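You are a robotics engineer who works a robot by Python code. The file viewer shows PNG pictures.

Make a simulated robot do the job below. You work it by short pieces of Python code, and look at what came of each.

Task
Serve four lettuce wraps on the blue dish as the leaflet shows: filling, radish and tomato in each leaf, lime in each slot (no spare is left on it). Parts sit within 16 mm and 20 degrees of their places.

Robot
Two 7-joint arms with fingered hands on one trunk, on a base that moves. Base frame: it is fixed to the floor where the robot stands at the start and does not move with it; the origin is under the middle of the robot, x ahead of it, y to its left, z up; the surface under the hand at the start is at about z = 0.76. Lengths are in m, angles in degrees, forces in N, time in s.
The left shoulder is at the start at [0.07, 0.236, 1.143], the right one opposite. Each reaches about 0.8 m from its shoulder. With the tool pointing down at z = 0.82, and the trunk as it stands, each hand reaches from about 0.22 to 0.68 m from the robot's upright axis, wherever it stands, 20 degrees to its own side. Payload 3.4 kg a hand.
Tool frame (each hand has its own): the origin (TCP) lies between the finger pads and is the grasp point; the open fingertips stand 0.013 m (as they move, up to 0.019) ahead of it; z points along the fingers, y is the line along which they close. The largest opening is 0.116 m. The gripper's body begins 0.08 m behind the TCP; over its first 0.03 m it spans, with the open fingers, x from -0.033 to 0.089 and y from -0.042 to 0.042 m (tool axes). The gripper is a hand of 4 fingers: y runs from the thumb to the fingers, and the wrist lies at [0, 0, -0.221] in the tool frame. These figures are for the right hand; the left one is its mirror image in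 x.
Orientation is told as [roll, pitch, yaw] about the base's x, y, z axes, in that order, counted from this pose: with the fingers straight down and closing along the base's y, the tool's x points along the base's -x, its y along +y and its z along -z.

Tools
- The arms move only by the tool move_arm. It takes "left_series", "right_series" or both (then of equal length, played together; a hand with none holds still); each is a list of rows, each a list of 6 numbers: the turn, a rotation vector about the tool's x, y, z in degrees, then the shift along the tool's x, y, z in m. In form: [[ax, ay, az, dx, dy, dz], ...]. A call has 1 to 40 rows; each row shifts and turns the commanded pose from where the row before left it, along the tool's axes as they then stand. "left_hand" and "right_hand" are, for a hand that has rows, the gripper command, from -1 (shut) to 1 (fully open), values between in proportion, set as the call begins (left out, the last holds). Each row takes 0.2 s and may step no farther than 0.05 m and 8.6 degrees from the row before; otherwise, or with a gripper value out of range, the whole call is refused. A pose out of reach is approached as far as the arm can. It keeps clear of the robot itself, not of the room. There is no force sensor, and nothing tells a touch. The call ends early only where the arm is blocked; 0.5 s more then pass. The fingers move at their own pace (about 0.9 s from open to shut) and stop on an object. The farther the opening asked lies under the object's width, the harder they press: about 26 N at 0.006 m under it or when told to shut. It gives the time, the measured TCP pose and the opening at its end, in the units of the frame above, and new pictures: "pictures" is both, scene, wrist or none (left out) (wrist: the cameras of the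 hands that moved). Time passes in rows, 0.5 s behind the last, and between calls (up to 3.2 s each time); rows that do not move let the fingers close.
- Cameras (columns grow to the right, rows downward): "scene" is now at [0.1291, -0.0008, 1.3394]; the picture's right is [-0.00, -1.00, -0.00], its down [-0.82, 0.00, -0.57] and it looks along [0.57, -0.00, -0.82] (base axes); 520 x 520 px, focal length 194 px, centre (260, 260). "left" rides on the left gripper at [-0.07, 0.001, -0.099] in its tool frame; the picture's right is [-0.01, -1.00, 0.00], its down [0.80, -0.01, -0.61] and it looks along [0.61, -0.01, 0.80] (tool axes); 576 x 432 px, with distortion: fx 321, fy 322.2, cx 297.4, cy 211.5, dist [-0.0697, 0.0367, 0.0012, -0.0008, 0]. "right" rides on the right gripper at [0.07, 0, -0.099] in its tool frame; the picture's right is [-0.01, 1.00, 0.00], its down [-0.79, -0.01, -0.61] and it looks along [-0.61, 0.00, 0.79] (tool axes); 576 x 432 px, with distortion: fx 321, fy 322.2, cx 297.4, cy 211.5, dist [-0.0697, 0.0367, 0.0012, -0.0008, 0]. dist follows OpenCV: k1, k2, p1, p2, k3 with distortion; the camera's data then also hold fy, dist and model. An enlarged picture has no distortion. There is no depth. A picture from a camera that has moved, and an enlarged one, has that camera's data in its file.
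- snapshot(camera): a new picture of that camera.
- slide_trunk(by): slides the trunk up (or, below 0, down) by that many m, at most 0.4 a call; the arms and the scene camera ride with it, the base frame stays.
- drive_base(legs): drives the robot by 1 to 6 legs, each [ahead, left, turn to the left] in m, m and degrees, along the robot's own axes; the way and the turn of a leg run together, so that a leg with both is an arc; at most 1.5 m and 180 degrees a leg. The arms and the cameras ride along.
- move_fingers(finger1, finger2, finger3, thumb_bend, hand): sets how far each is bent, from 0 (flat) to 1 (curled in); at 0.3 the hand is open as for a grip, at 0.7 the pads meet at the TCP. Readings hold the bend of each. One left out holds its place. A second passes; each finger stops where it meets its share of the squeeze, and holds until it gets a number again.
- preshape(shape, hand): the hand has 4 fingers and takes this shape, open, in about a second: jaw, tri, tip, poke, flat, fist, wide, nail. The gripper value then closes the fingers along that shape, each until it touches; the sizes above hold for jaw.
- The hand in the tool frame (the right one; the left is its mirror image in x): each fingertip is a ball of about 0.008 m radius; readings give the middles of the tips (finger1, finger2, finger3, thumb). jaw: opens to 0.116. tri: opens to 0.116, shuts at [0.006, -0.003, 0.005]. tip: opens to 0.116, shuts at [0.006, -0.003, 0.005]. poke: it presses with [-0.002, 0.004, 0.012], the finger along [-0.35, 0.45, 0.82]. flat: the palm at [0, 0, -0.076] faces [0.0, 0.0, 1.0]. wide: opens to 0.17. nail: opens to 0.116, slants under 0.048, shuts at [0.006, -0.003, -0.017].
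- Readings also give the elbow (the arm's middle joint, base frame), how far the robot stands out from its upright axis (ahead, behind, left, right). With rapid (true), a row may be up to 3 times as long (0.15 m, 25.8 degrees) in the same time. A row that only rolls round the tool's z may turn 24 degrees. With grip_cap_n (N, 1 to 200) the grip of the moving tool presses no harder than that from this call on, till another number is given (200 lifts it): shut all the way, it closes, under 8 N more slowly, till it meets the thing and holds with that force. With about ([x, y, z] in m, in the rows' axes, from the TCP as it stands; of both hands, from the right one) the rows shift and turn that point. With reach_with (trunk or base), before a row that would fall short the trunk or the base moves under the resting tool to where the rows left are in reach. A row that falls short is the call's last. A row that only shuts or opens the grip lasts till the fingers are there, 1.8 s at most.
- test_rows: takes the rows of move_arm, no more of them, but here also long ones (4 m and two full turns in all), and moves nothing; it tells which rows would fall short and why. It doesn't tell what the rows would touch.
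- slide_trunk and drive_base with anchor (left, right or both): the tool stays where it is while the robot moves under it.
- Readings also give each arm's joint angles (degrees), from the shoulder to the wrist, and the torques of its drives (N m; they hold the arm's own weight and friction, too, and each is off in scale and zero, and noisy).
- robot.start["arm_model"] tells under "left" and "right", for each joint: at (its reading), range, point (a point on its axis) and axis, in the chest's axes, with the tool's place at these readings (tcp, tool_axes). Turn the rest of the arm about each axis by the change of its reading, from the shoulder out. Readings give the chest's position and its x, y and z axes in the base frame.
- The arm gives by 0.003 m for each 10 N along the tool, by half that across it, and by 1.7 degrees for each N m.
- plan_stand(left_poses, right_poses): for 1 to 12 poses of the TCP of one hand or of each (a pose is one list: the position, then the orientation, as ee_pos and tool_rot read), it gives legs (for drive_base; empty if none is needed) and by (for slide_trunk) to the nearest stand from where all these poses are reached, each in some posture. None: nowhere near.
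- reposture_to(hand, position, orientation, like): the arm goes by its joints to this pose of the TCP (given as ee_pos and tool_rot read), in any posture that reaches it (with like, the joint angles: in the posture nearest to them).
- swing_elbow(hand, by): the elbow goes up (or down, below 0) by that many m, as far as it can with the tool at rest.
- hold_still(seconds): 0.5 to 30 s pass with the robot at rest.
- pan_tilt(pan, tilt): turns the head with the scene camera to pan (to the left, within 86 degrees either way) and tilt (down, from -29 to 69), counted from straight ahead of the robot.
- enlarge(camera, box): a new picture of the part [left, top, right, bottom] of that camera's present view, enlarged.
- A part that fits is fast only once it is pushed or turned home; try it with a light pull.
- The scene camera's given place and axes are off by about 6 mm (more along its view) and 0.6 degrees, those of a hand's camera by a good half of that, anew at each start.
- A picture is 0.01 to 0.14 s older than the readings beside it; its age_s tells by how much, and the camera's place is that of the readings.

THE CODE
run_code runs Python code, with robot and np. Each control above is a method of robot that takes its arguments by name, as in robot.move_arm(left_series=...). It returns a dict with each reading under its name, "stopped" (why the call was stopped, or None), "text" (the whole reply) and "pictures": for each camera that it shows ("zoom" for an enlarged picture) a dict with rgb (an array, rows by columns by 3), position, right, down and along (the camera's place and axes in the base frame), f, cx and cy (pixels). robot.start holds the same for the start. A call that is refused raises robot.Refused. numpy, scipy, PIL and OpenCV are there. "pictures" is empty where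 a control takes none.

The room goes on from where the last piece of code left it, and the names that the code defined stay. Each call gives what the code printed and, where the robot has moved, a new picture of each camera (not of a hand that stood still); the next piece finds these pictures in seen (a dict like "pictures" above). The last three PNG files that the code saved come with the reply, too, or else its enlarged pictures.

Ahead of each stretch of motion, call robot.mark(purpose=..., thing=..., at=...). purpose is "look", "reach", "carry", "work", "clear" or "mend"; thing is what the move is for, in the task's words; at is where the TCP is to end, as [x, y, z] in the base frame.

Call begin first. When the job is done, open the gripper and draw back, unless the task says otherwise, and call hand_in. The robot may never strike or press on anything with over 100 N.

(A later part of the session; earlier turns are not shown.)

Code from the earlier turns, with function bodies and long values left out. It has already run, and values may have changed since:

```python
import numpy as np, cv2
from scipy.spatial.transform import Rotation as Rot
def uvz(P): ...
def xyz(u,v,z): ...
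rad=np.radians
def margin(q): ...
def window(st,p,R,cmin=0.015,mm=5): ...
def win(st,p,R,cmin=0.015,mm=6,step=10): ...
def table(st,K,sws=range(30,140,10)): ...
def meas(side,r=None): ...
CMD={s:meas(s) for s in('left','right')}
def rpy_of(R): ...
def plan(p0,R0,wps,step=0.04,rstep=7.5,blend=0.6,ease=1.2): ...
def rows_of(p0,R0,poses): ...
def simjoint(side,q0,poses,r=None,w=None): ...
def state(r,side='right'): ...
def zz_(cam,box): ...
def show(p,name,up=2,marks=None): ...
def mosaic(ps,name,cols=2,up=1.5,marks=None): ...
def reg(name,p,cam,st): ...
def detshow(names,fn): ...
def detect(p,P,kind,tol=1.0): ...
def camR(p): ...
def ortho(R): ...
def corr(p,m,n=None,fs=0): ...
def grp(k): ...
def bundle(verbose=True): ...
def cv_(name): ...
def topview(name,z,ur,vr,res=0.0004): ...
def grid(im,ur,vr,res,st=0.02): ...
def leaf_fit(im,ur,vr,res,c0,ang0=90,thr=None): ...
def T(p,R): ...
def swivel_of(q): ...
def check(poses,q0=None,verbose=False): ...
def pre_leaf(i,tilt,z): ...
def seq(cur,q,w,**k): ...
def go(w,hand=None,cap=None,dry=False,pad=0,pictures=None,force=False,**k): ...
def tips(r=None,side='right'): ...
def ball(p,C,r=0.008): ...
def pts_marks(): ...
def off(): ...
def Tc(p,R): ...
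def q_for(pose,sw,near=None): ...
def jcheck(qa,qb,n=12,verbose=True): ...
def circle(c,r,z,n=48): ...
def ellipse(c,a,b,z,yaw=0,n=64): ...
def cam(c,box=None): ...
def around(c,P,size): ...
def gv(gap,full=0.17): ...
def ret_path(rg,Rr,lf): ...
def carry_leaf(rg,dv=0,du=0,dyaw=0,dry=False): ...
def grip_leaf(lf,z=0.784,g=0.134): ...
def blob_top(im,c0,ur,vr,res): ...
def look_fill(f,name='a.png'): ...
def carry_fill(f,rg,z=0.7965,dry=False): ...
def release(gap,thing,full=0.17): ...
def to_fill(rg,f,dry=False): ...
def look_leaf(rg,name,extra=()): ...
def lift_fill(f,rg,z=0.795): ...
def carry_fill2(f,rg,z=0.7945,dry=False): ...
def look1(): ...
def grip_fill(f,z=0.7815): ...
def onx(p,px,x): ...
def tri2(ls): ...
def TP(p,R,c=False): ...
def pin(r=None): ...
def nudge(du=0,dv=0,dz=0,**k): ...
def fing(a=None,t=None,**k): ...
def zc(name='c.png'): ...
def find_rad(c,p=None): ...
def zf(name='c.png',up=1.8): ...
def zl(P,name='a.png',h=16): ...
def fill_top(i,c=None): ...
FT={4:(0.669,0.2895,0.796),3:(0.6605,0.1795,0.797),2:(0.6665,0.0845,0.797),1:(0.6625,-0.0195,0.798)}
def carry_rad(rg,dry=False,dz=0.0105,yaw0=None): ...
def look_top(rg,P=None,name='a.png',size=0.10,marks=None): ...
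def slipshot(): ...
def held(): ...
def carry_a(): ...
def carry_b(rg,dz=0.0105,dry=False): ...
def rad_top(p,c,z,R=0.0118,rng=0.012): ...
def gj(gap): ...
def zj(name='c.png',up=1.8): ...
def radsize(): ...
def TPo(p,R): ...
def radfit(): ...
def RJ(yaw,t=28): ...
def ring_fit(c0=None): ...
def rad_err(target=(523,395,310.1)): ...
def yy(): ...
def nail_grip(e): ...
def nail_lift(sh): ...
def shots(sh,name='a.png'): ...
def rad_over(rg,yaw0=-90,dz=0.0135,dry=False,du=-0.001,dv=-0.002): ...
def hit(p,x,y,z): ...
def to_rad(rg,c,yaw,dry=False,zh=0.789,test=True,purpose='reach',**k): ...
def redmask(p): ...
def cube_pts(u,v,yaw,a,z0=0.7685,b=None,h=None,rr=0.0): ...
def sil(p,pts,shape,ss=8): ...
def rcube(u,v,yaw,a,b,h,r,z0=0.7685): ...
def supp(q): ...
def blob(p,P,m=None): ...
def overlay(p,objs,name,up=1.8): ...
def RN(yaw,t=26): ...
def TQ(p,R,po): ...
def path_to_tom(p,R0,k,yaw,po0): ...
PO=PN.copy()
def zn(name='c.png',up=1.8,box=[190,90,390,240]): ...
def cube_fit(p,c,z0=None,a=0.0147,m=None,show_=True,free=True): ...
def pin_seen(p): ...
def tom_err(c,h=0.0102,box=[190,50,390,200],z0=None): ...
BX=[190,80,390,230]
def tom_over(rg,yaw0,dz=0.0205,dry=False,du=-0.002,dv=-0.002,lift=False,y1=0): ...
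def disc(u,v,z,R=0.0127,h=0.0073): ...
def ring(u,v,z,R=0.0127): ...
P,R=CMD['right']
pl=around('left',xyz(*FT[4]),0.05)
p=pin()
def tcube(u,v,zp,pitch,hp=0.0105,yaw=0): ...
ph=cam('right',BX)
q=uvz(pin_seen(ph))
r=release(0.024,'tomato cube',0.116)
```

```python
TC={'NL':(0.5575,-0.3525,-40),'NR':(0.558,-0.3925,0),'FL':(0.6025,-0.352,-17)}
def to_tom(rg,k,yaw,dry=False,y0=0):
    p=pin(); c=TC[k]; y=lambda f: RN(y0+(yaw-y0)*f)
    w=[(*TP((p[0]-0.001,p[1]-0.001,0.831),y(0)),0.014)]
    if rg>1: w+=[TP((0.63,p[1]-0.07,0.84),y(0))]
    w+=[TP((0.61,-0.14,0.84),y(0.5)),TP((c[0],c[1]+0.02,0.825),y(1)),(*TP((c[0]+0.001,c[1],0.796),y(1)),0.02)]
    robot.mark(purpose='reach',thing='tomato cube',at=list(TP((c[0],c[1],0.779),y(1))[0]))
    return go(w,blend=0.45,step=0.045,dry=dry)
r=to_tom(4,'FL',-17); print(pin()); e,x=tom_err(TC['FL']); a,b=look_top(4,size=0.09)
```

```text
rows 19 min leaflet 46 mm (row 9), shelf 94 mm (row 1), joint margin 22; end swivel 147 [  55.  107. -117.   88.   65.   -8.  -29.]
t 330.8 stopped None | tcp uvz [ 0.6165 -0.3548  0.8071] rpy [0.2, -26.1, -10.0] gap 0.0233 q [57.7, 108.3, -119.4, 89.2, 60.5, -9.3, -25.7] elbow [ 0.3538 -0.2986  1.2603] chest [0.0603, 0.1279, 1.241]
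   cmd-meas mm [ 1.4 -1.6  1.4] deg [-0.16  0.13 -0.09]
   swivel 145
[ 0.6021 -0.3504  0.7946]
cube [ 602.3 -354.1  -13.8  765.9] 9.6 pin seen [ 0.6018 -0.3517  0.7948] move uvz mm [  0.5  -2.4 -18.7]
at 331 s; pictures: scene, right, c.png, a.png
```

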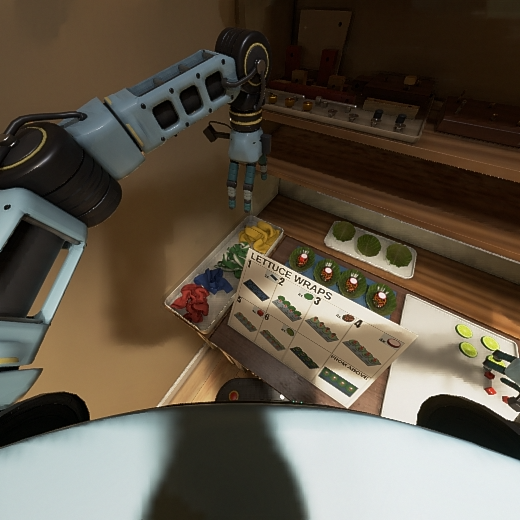

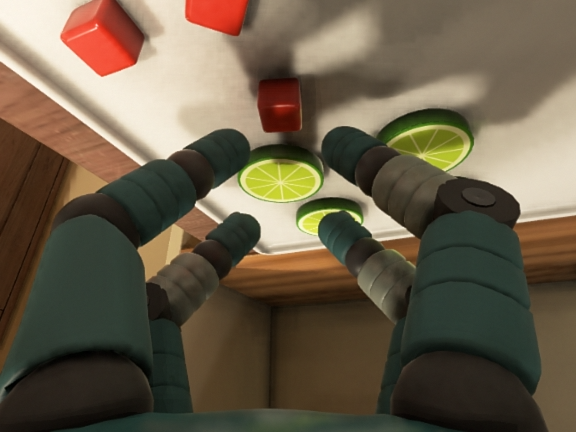

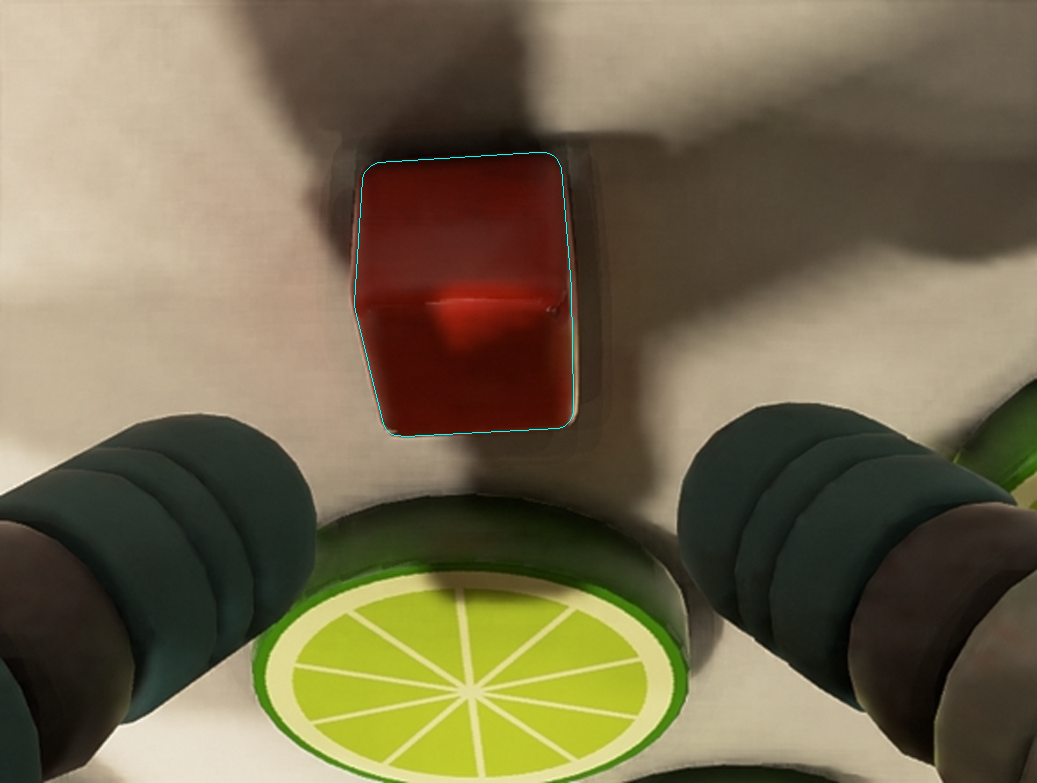

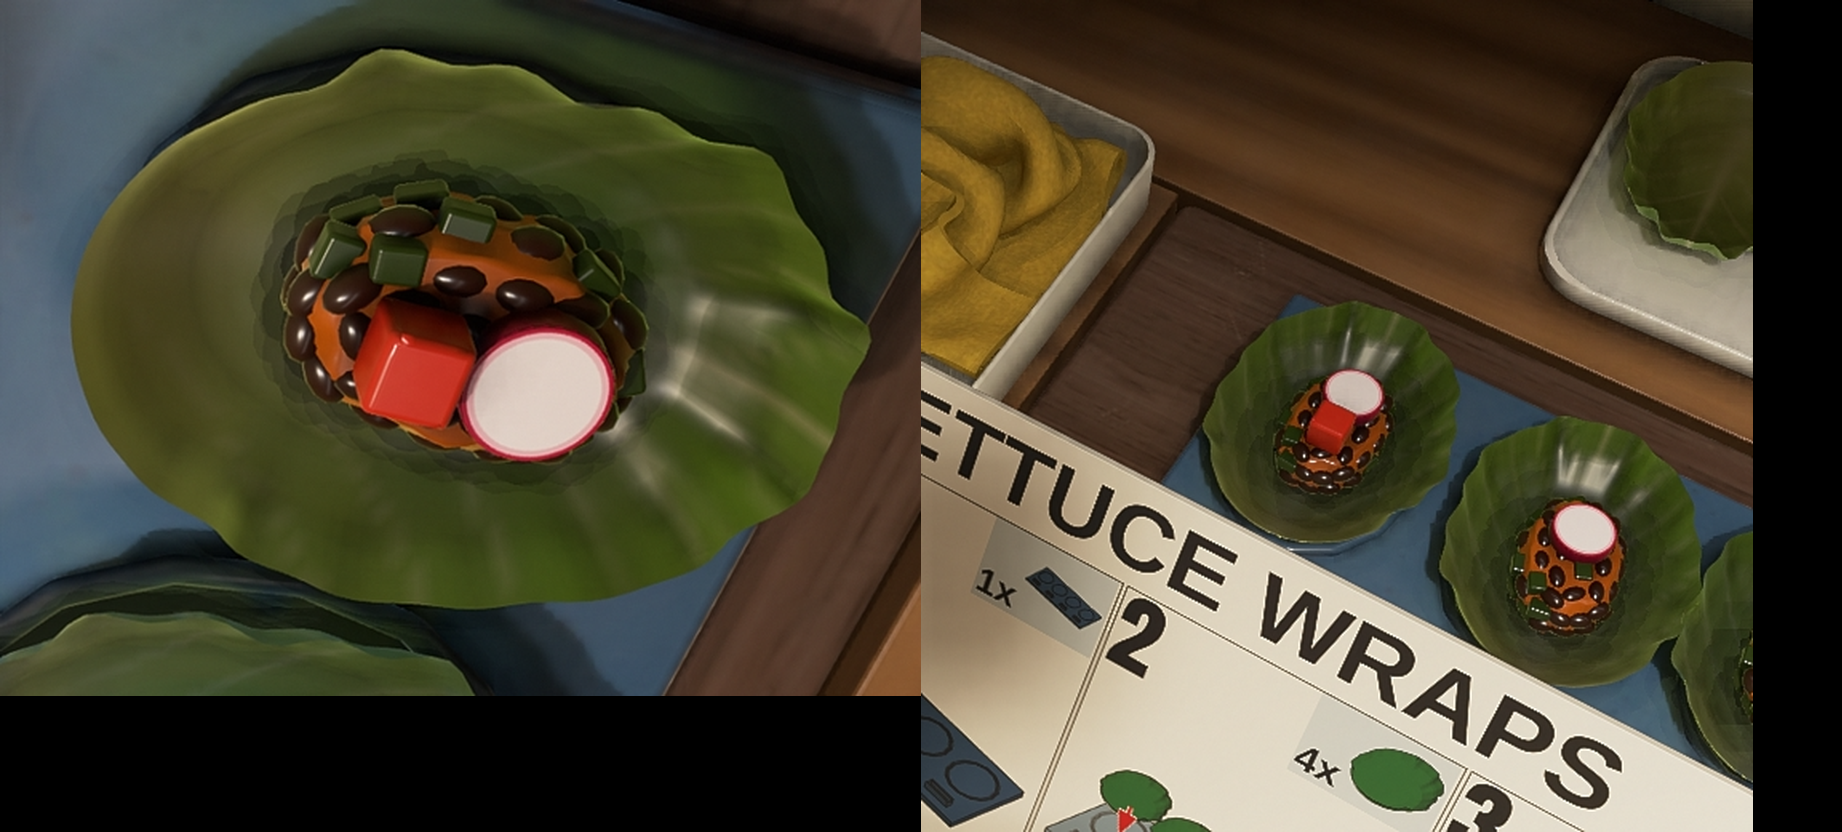

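```python
def tom_down(e,yaw):
    P,R=CMD['right']; q=uvz(P+R@PO+e)
    return go([(*TP(q,RN(yaw)),0.006)],ease=0.7)
e2=e.copy(); e2[2]=-0.0170; e2+=xyz(-0.001,0.0005,0)
r=tom_down(e2,-14); print(pin()); e,x=tom_err(x[:3]*[1e-3,1e-3,1])
```

```text
rows 4 min leaflet 236 mm (row 3), shelf 147 mm (row 0), joint margin 26; end swivel 150 [  55.  104. -121.   84.   63.   -4.  -28.]
t 331.9 stopped None | tcp uvz [ 0.6176 -0.3555  0.7917] rpy [0.2, -25.8, -7.4] gap 0.0233 q [56.9, 104.6, -122.3, 85.2, 60.2, -4.7, -25.5] elbow [ 0.3673 -0.2932  1.2532] chest [0.0605, 0.128, 1.241]
   cmd-meas mm [ 0.1 -2.1 -0.2] deg [-0.2  -0.18  0.31]
   swivel 150
[ 0.603  -0.3517  0.7793]
cube [ 603.4 -355.1  -13.4  764.4] 35.8 pin seen [ 0.6027 -0.3545  0.7772] move uvz mm [ 0.7 -0.7 -2.6]
at 332 s; pictures: scene, right, c.png
```

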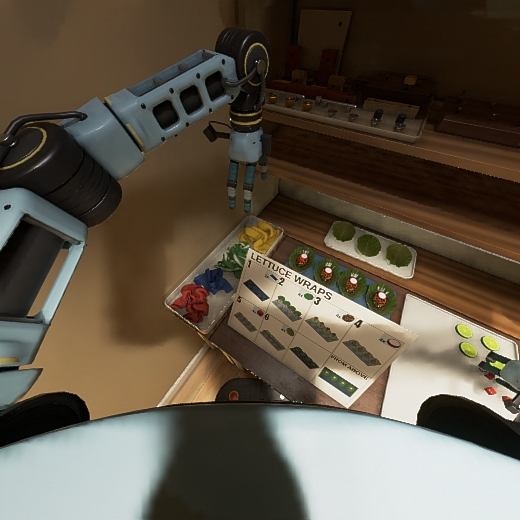

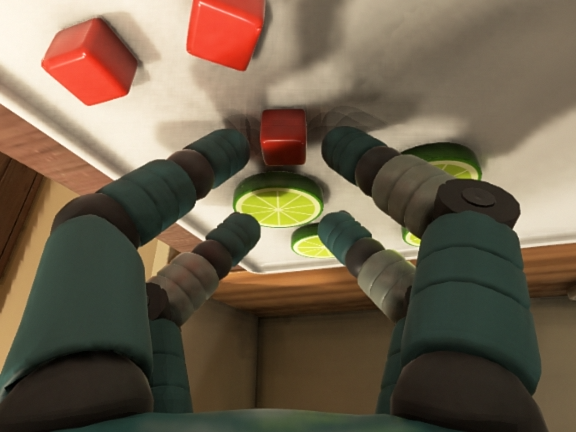

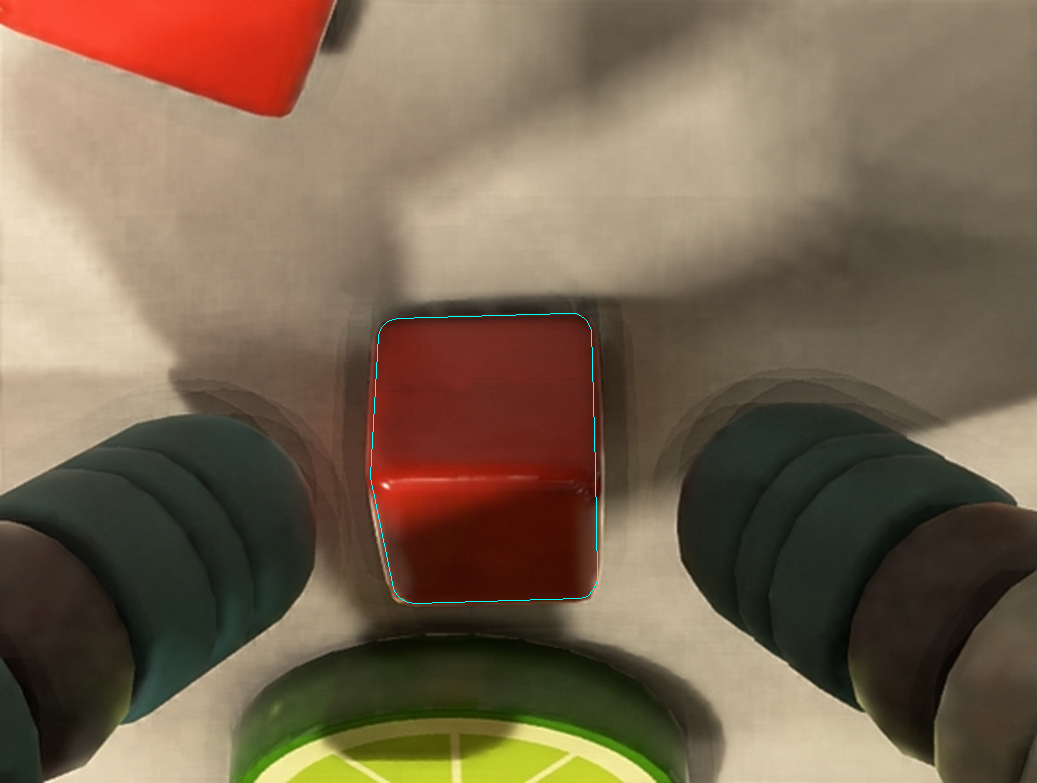

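```python
P,R=CMD['right']
r=go([(P+xyz(0.0005,-0.0005,-0.0012),R)],hand=-1,cap=4,pad=3,ease=0.01); print(pin(), r['right_fingertips']); p0=zn(box=BX)
```

```text
rows 4 min leaflet 235 mm (row 2), shelf 154 mm (row 1), joint margin 26; end swivel 151 [  55.  103. -121.   84.   62.   -4.  -26.]
t 333.3 stopped None | tcp uvz [ 0.6171 -0.3589  0.7902] rpy [0.2, -25.8, -7.4] gap 0.0079 q [57.1, 104.3, -122.8, 84.8, 60.2, -4.4, -25.3] elbow [ 0.3689 -0.2916  1.2526] chest [0.0603, 0.128, 1.241]
   cmd-meas mm [1.1 0.8 0.1] deg [-0.2  -0.18  0.31]
   swivel 150
[ 0.6024 -0.3551  0.7778] [[0.0191, 0.0148, 0.0043], [-0.0186, 0.0064, 0.003], [-0.0196, -0.0069, 0.0041], [0.0181, -0.0132, 0.0046]]
at 333 s; pictures: scene, right, c.png
```

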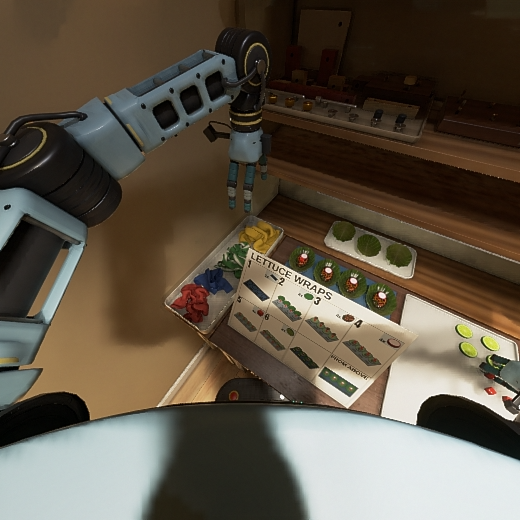

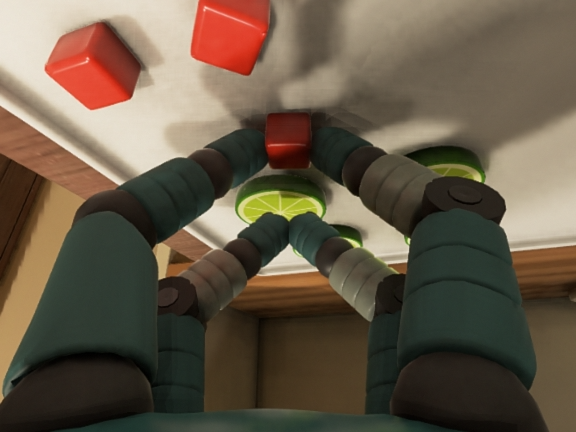

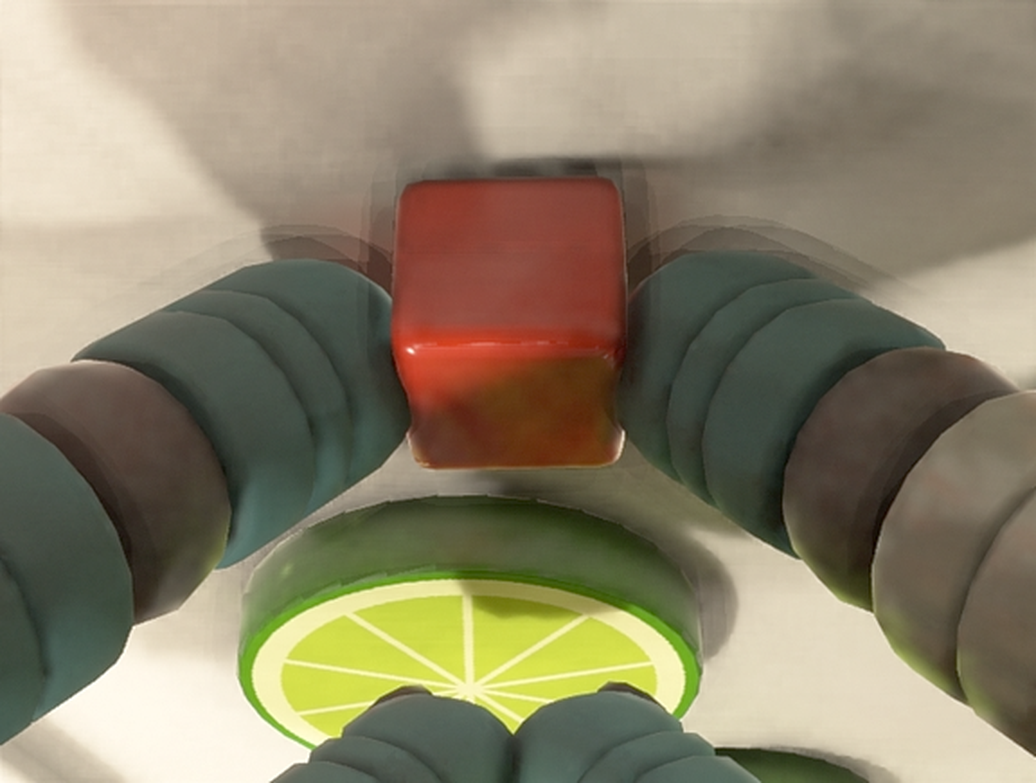

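```python
r=tom_over(3,-14,lift=True,du=-0.0045,dv=-0.001,y1=2); print(pin(), r['right_fingertips']); p1=zn(box=BX)
RL={4:(0.6789,0.2909),3:(0.669,0.1832),2:(0.6769,0.0876),1:(0.6738,-0.015)}
def tom_check(rg,yaw=0):
    pl=around('left',xyz(*FT[rg]),0.06); p=pin(); pl['rgb']=(255*(pl['rgb']/255.)**0.6).astype(np.uint8)
    overlay(pl,[tcube(p[0],p[1],p[2],0,yaw=yaw),ring(*RL[rg],FT[rg][2]+0.0073)],'a.png')
    ps=around('scene',xyz(*FT[rg]),0.06); ps['rgb']=(255*(ps['rgb']/255.)**0.6).astype(np.uint8); overlay(ps,[tcube(p[0],p[1],p[2],0,yaw=yaw),ring(RL[rg][0]-0.0018,RL[rg][1]-0.0018,FT[rg][2]+0.0073)],'b.png')
tom_check(3,2)
```

```text
rows 20 min leaflet 50 mm (row 11), shelf 102 mm (row 17), joint margin 24; end swivel 97 [  70.   48. -102.   97.   43.  -66.    7.]
t 337.8 stopped None | tcp uvz [0.6562 0.1793 0.8304] rpy [0.1, -26.0, 8.9] gap 0.0078 q [71.1, 48.9, -103.5, 98.3, 43.5, -65.9, 8.1] elbow [ 0.5195 -0.0944  1.1659] chest [0.0613, 0.1287, 1.238]
   cmd-meas mm [ 1.5 -1.5 -0.4] deg [-0.09 -0.01  0.06]
   swivel 97
[0.6412 0.1788 0.8179] [[0.0191, 0.0148, 0.0043], [-0.0186, 0.0064, 0.003], [-0.0196, -0.0069, 0.0041], [0.0181, -0.0132, 0.0046]]
at 338 s; pictures: scene, right, c.png, a.png, b.png
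```

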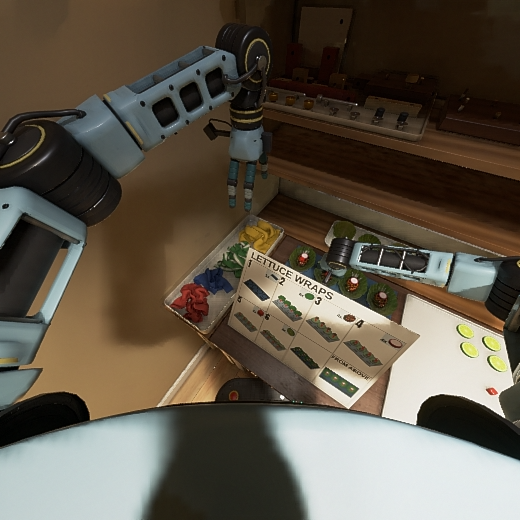

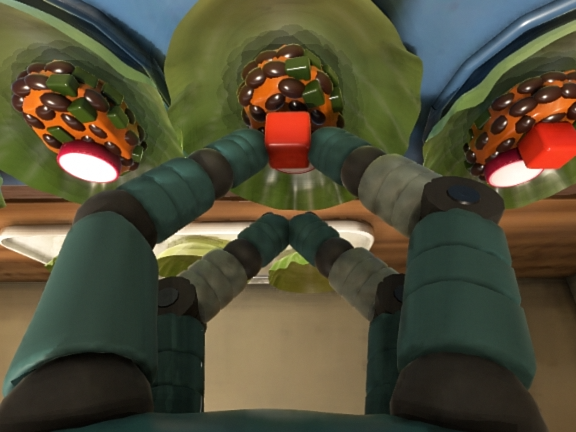

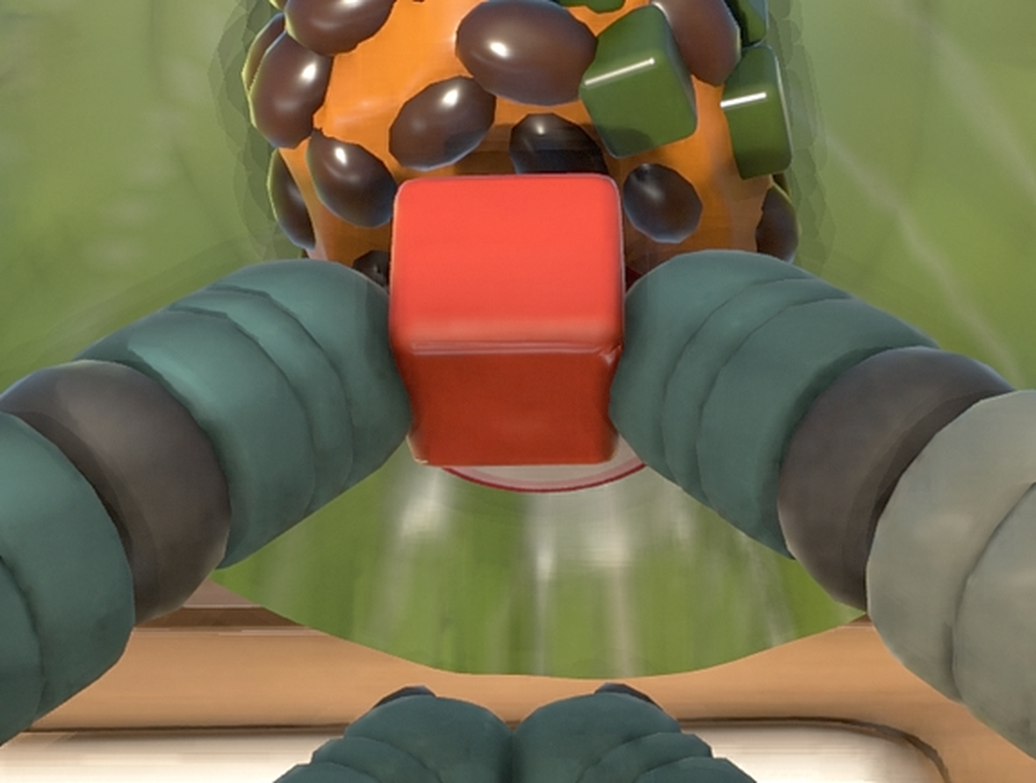

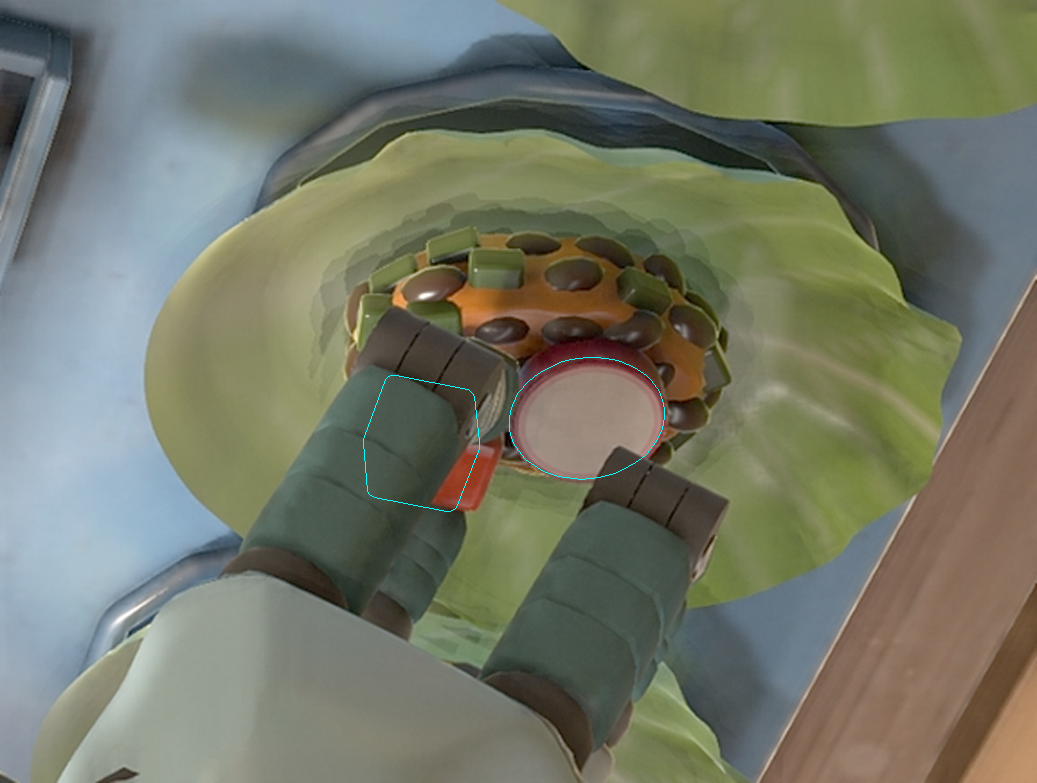

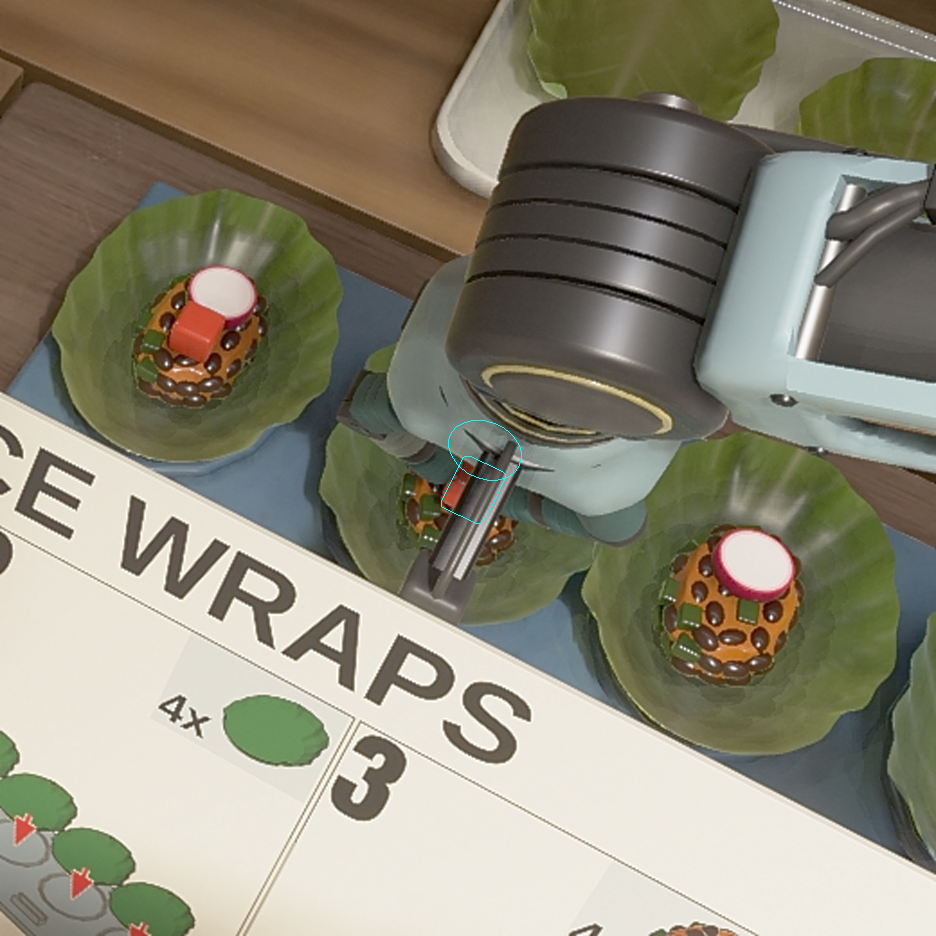

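```python
P,R=CMD['right']; r=go([(P+xyz(0.0015,0.0005,-0.002),R,0.004),(P+xyz(0.0015,0.0005,-0.009),R,0.004)],ease=0.5,blend=0.3); print(pin())
p1=zn(box=BX); tom_check(3,2)
```

```text
rows 3 min leaflet 63 mm (row 2), shelf 104 mm (row 0), joint margin 43; end swivel 98 [  70.   48. -104.   96.   43.  -64.    8.]
t 338.8 stopped None | tcp uvz [0.6585 0.1807 0.8213] rpy [0.2, -26.0, 8.9] gap 0.008 q [70.2, 48.2, -103.6, 96.8, 42.8, -64.8, 8.3] elbow [ 0.5195 -0.0939  1.1626] chest [0.0613, 0.1287, 1.238]
   cmd-meas mm [ 0.7 -2.5 -0.3] deg [-0.18 -0.03  0.01]
   swivel 98
[0.6435 0.1802 0.8088]
at 339 s; pictures: scene, right, c.png, a.png, b.png
```

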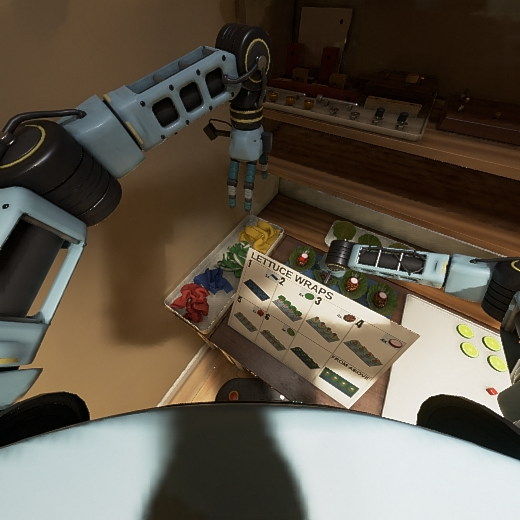

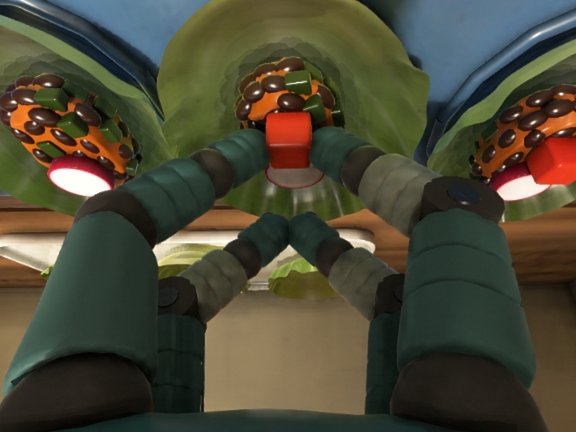

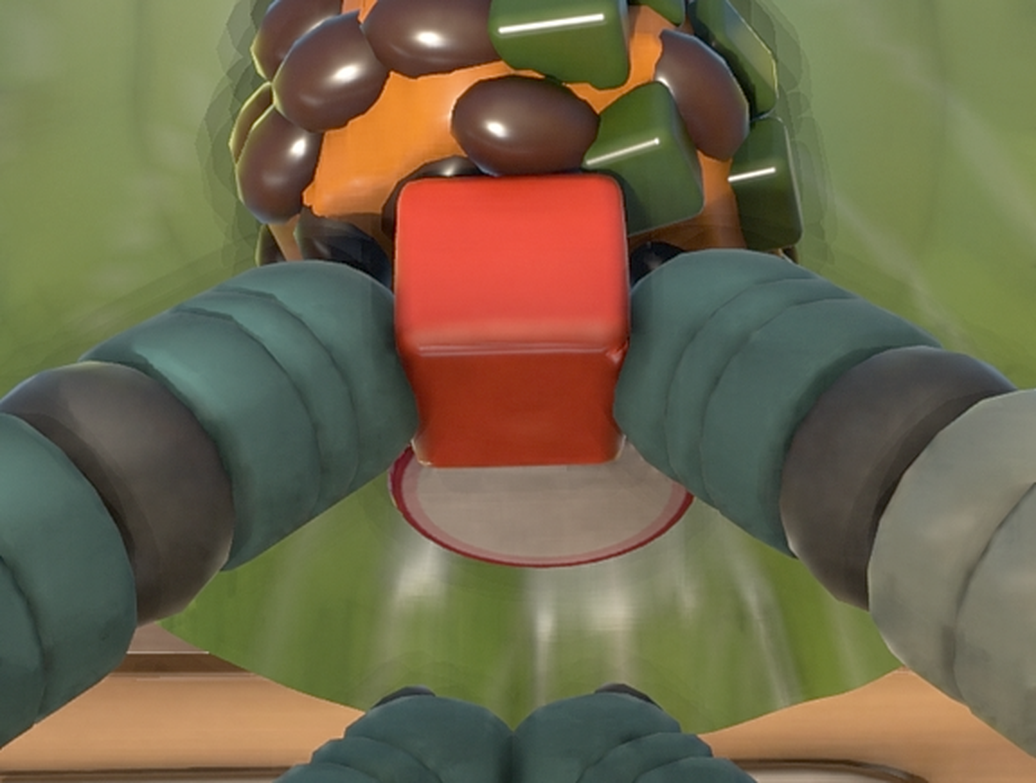

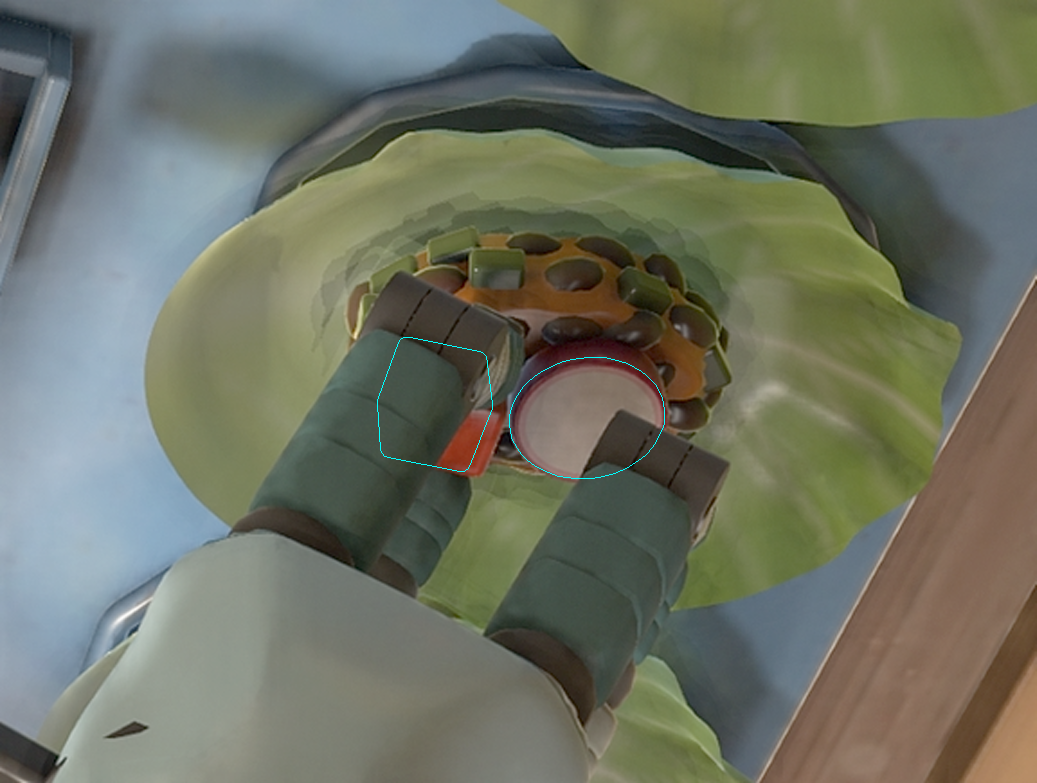

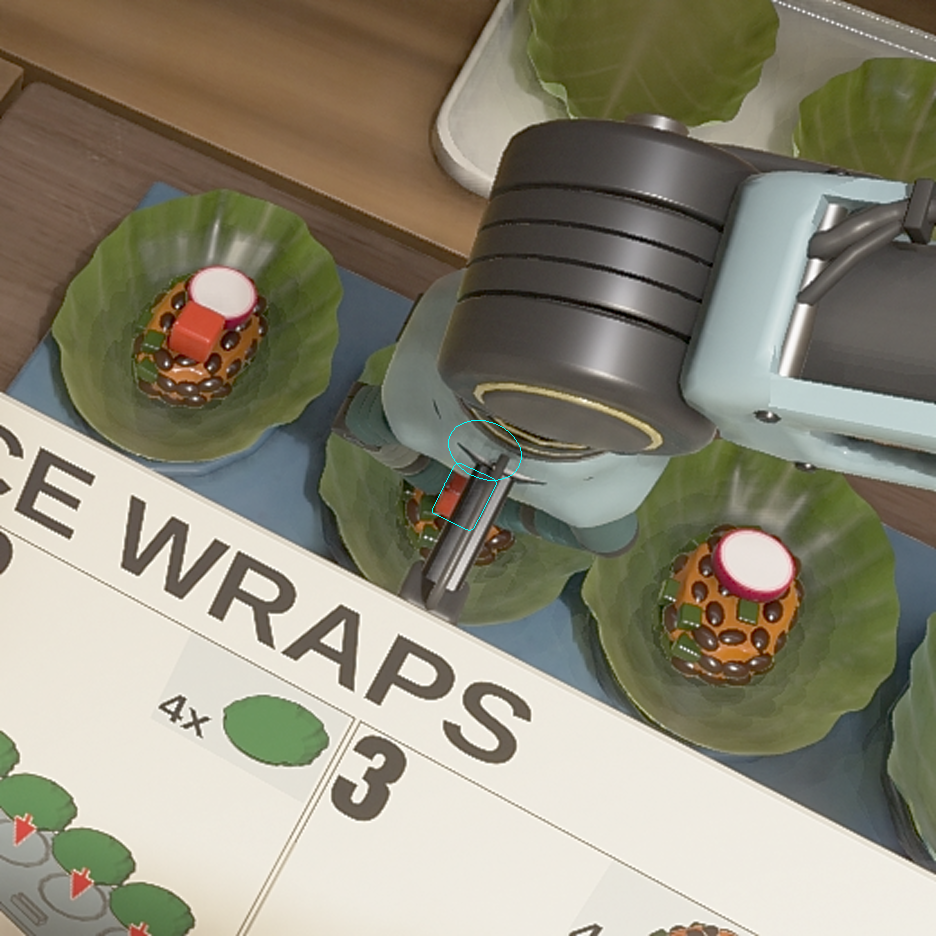

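```python
r=nudge(0.0007,0,-0.001); r=release(0.024,'tomato cube',0.116); print(pin())
p1=zn(box=BX)
```

```text
rows 1 min leaflet 63 mm (row 0), shelf 105 mm (row 0), joint margin 43; end swivel 98 [  70.   48. -104.   96.   43.  -64.    8.]
t 339.4 stopped None | tcp uvz [0.6595 0.1795 0.82  ] rpy [0.2, -26.0, 8.9] gap 0.008 q [70.1, 48.1, -103.6, 96.4, 42.8, -64.6, 8.1] elbow [ 0.5199 -0.0933  1.162 ] chest [0.0613, 0.1287, 1.238]
   cmd-meas mm [ 0.5 -1.2 -0. ] deg [-0.18 -0.03  0.01]
   swivel 98
rows 1 min leaflet 63 mm (row 0), shelf 105 mm (row 0), joint margin 43; end swivel 98 [  70.   48. -104.   96.   43.  -64.    8.]
t 340.6 stopped None | tcp uvz [0.6594 0.1797 0.82  ] rpy [0.2, -26.0, 8.9] gap 0.0248 q [70.1, 48.0, -103.6, 96.4, 42.8, -64.6, 8.2] elbow [ 0.5178 -0.0931  1.1596] chest [0.0613, 0.1287, 1.238]
   cmd-meas mm [ 0.5 -1.5 -0. ] deg [-0.18 -0.03  0.01]
   swivel 98
[0.6444 0.1792 0.8075]
at 341 s; pictures: scene, right, c.png
```

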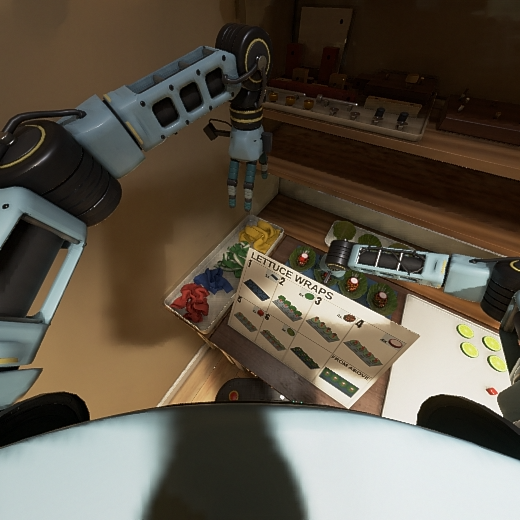

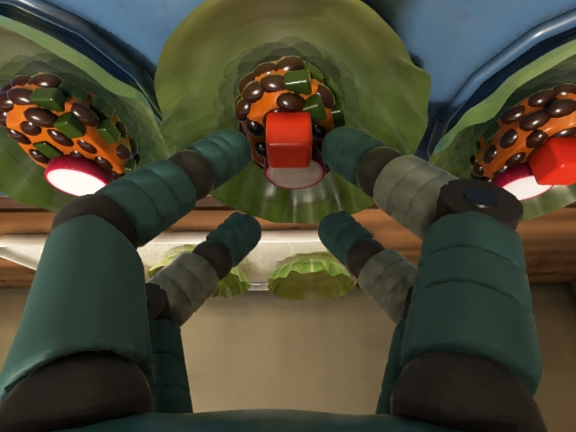

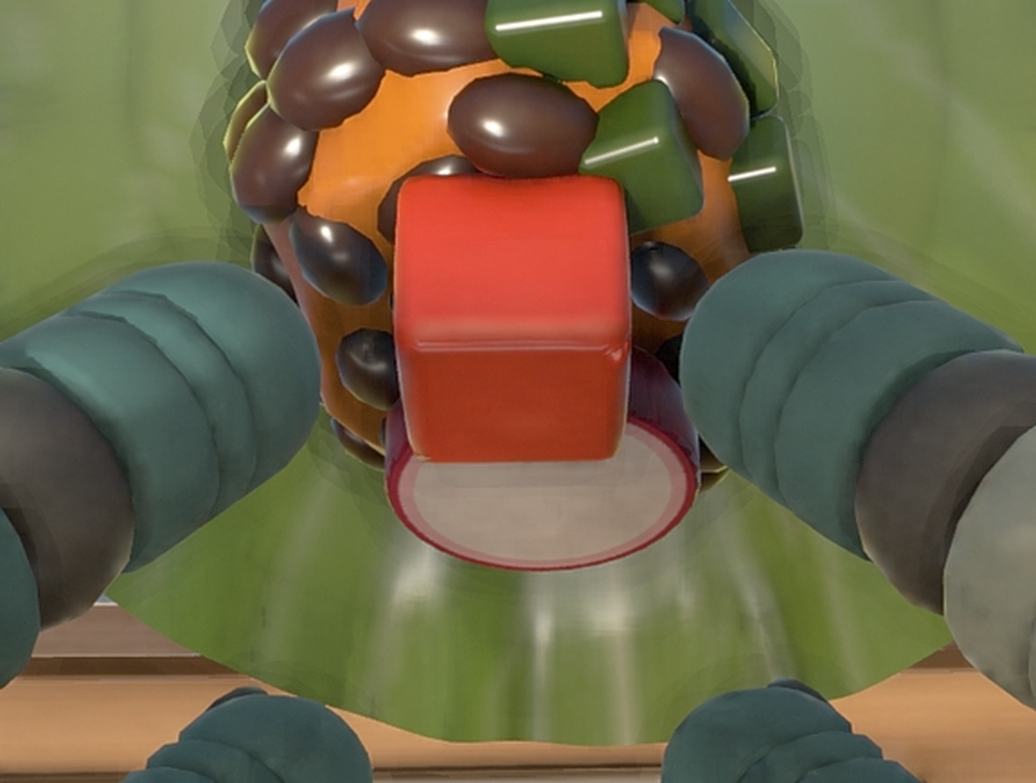

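```python
r=to_tom(3,'NL',-39,y0=2); print(pin()); e,x=tom_err(TC['NL']); a,b=look_top(3,size=0.09)
```

```text
rows 17 min leaflet 48 mm (row 6), shelf 101 mm (row 1), joint margin 22; end swivel 139 [  66.  115. -124.   99.   41.  -25.    8.]
t 344.5 stopped None | tcp uvz [ 0.5699 -0.3605  0.8083] rpy [-0.1, -26.0, -32.3] gap 0.0244 q [68.0, 114.6, -126.3, 99.1, 39.7, -26.0, 9.0] elbow [ 0.3198 -0.3075  1.2633] chest [0.0609, 0.1269, 1.2433]
   cmd-meas mm [ 0.3 -1.4  0.2] deg [ 0.08 -0.05  0.34]
   swivel 139
[ 0.5582 -0.351   0.7958]
cube [ 555.9 -353.3  -38.2  766.8] 29.4 pin seen [ 0.5561 -0.3509  0.7947] move uvz mm [ -0.2  -2.5 -17.7]
at 345 s; pictures: scene, right, c.png, a.png
```

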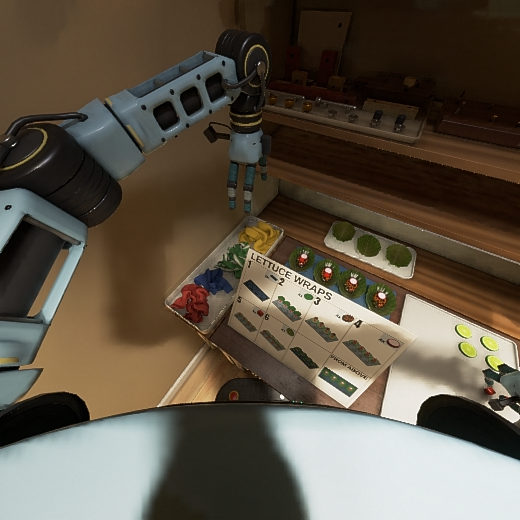

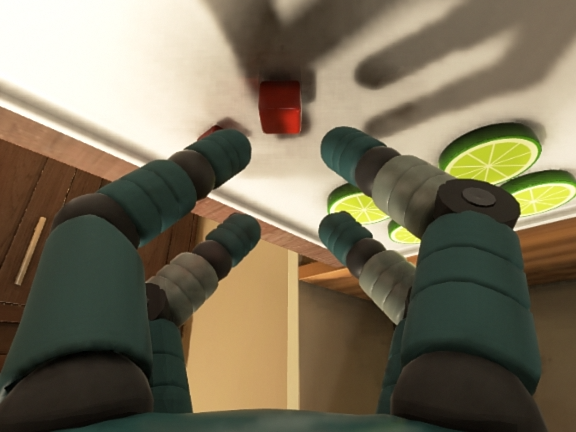

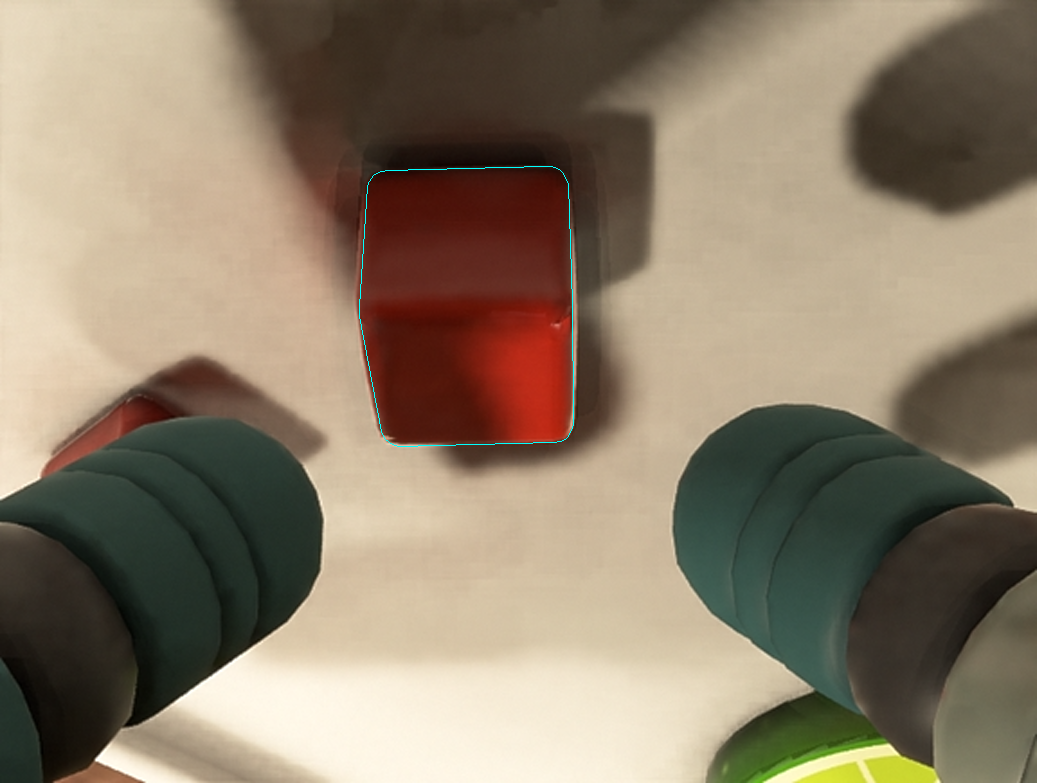

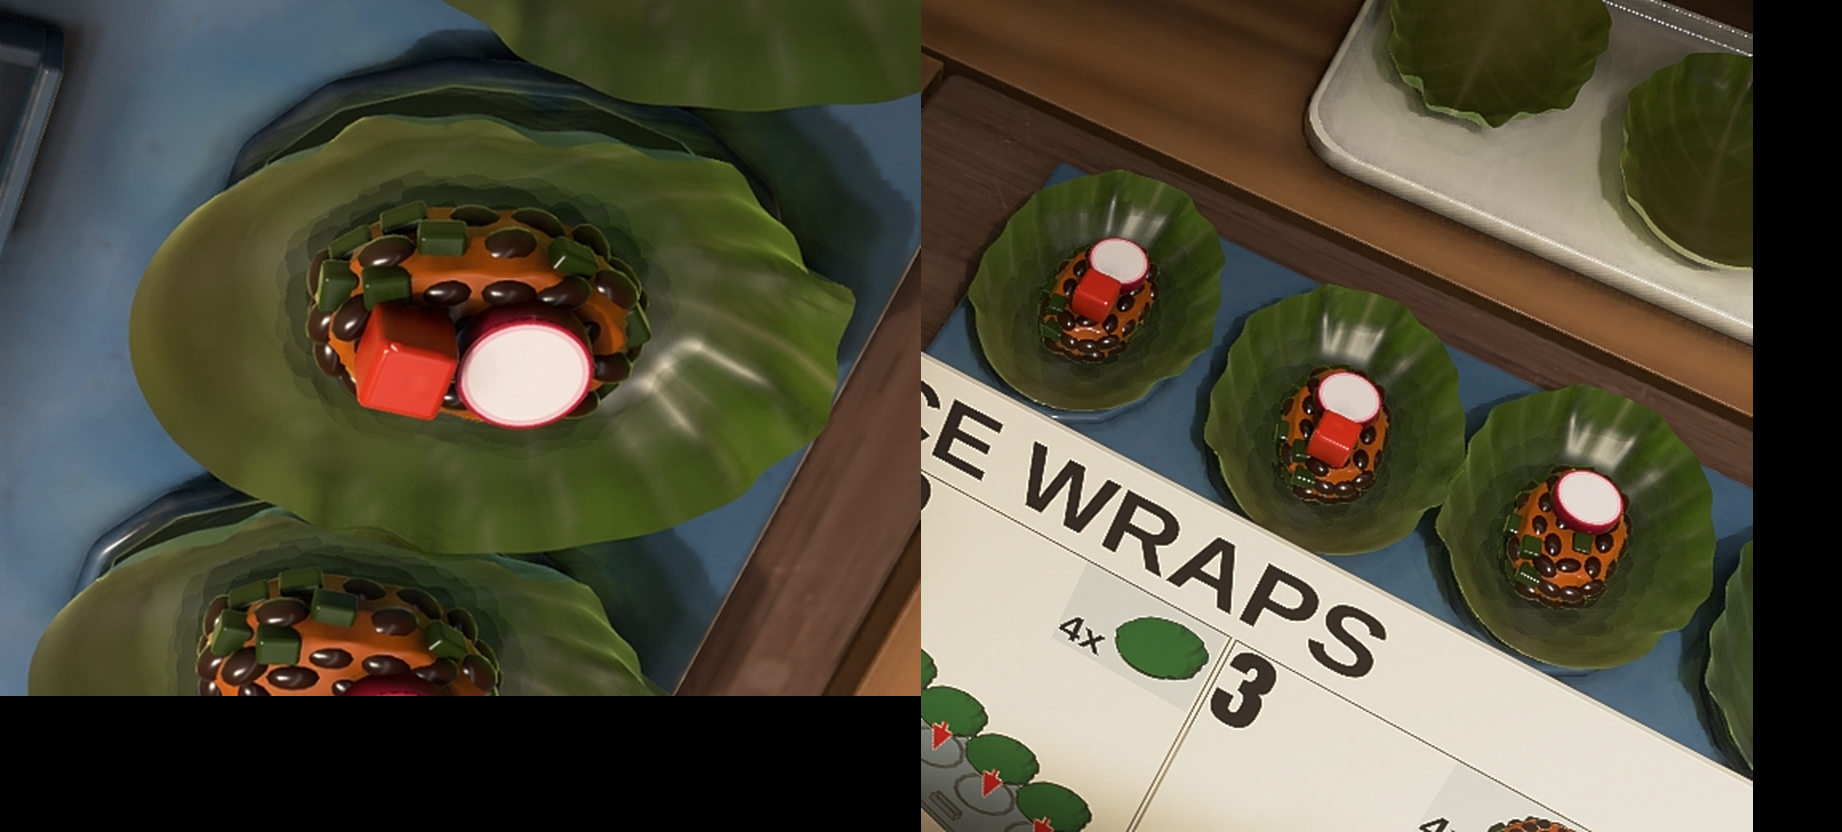

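```python
e2=e.copy(); e2[2]=-0.0175; e2+=xyz(-0.0003,0.0003,0)
r=tom_down(e2,-38.5); print(pin()); e,x=tom_err(x[:3]*[1e-3,1e-3,1])
```

```text
rows 4 min leaflet 235 mm (row 0), shelf 175 mm (row 0), joint margin 15; end swivel 141 [  71.  111. -132.   95.   37.  -24.   12.]
t 345.9 stopped None | tcp uvz [ 0.5679 -0.363   0.7918] rpy [-0.2, -25.9, -31.7] gap 0.0244 q [70.5, 111.8, -131.1, 95.8, 36.5, -23.8, 12.7] elbow [ 0.3321 -0.306   1.2501] chest [0.061, 0.127, 1.2433]
   cmd-meas mm [ 1.9 -1.  -0.8] deg [ 0.1  -0.18  0.29]
   swivel 141
[ 0.5561 -0.3536  0.7794]
cube [ 555.1 -353.9  -35.8  767.7] 109.2 pin seen [ 0.5554 -0.3558  0.7778] move uvz mm [-0.3  1.9  0.1]
at 346 s; pictures: scene, right, c.png
```

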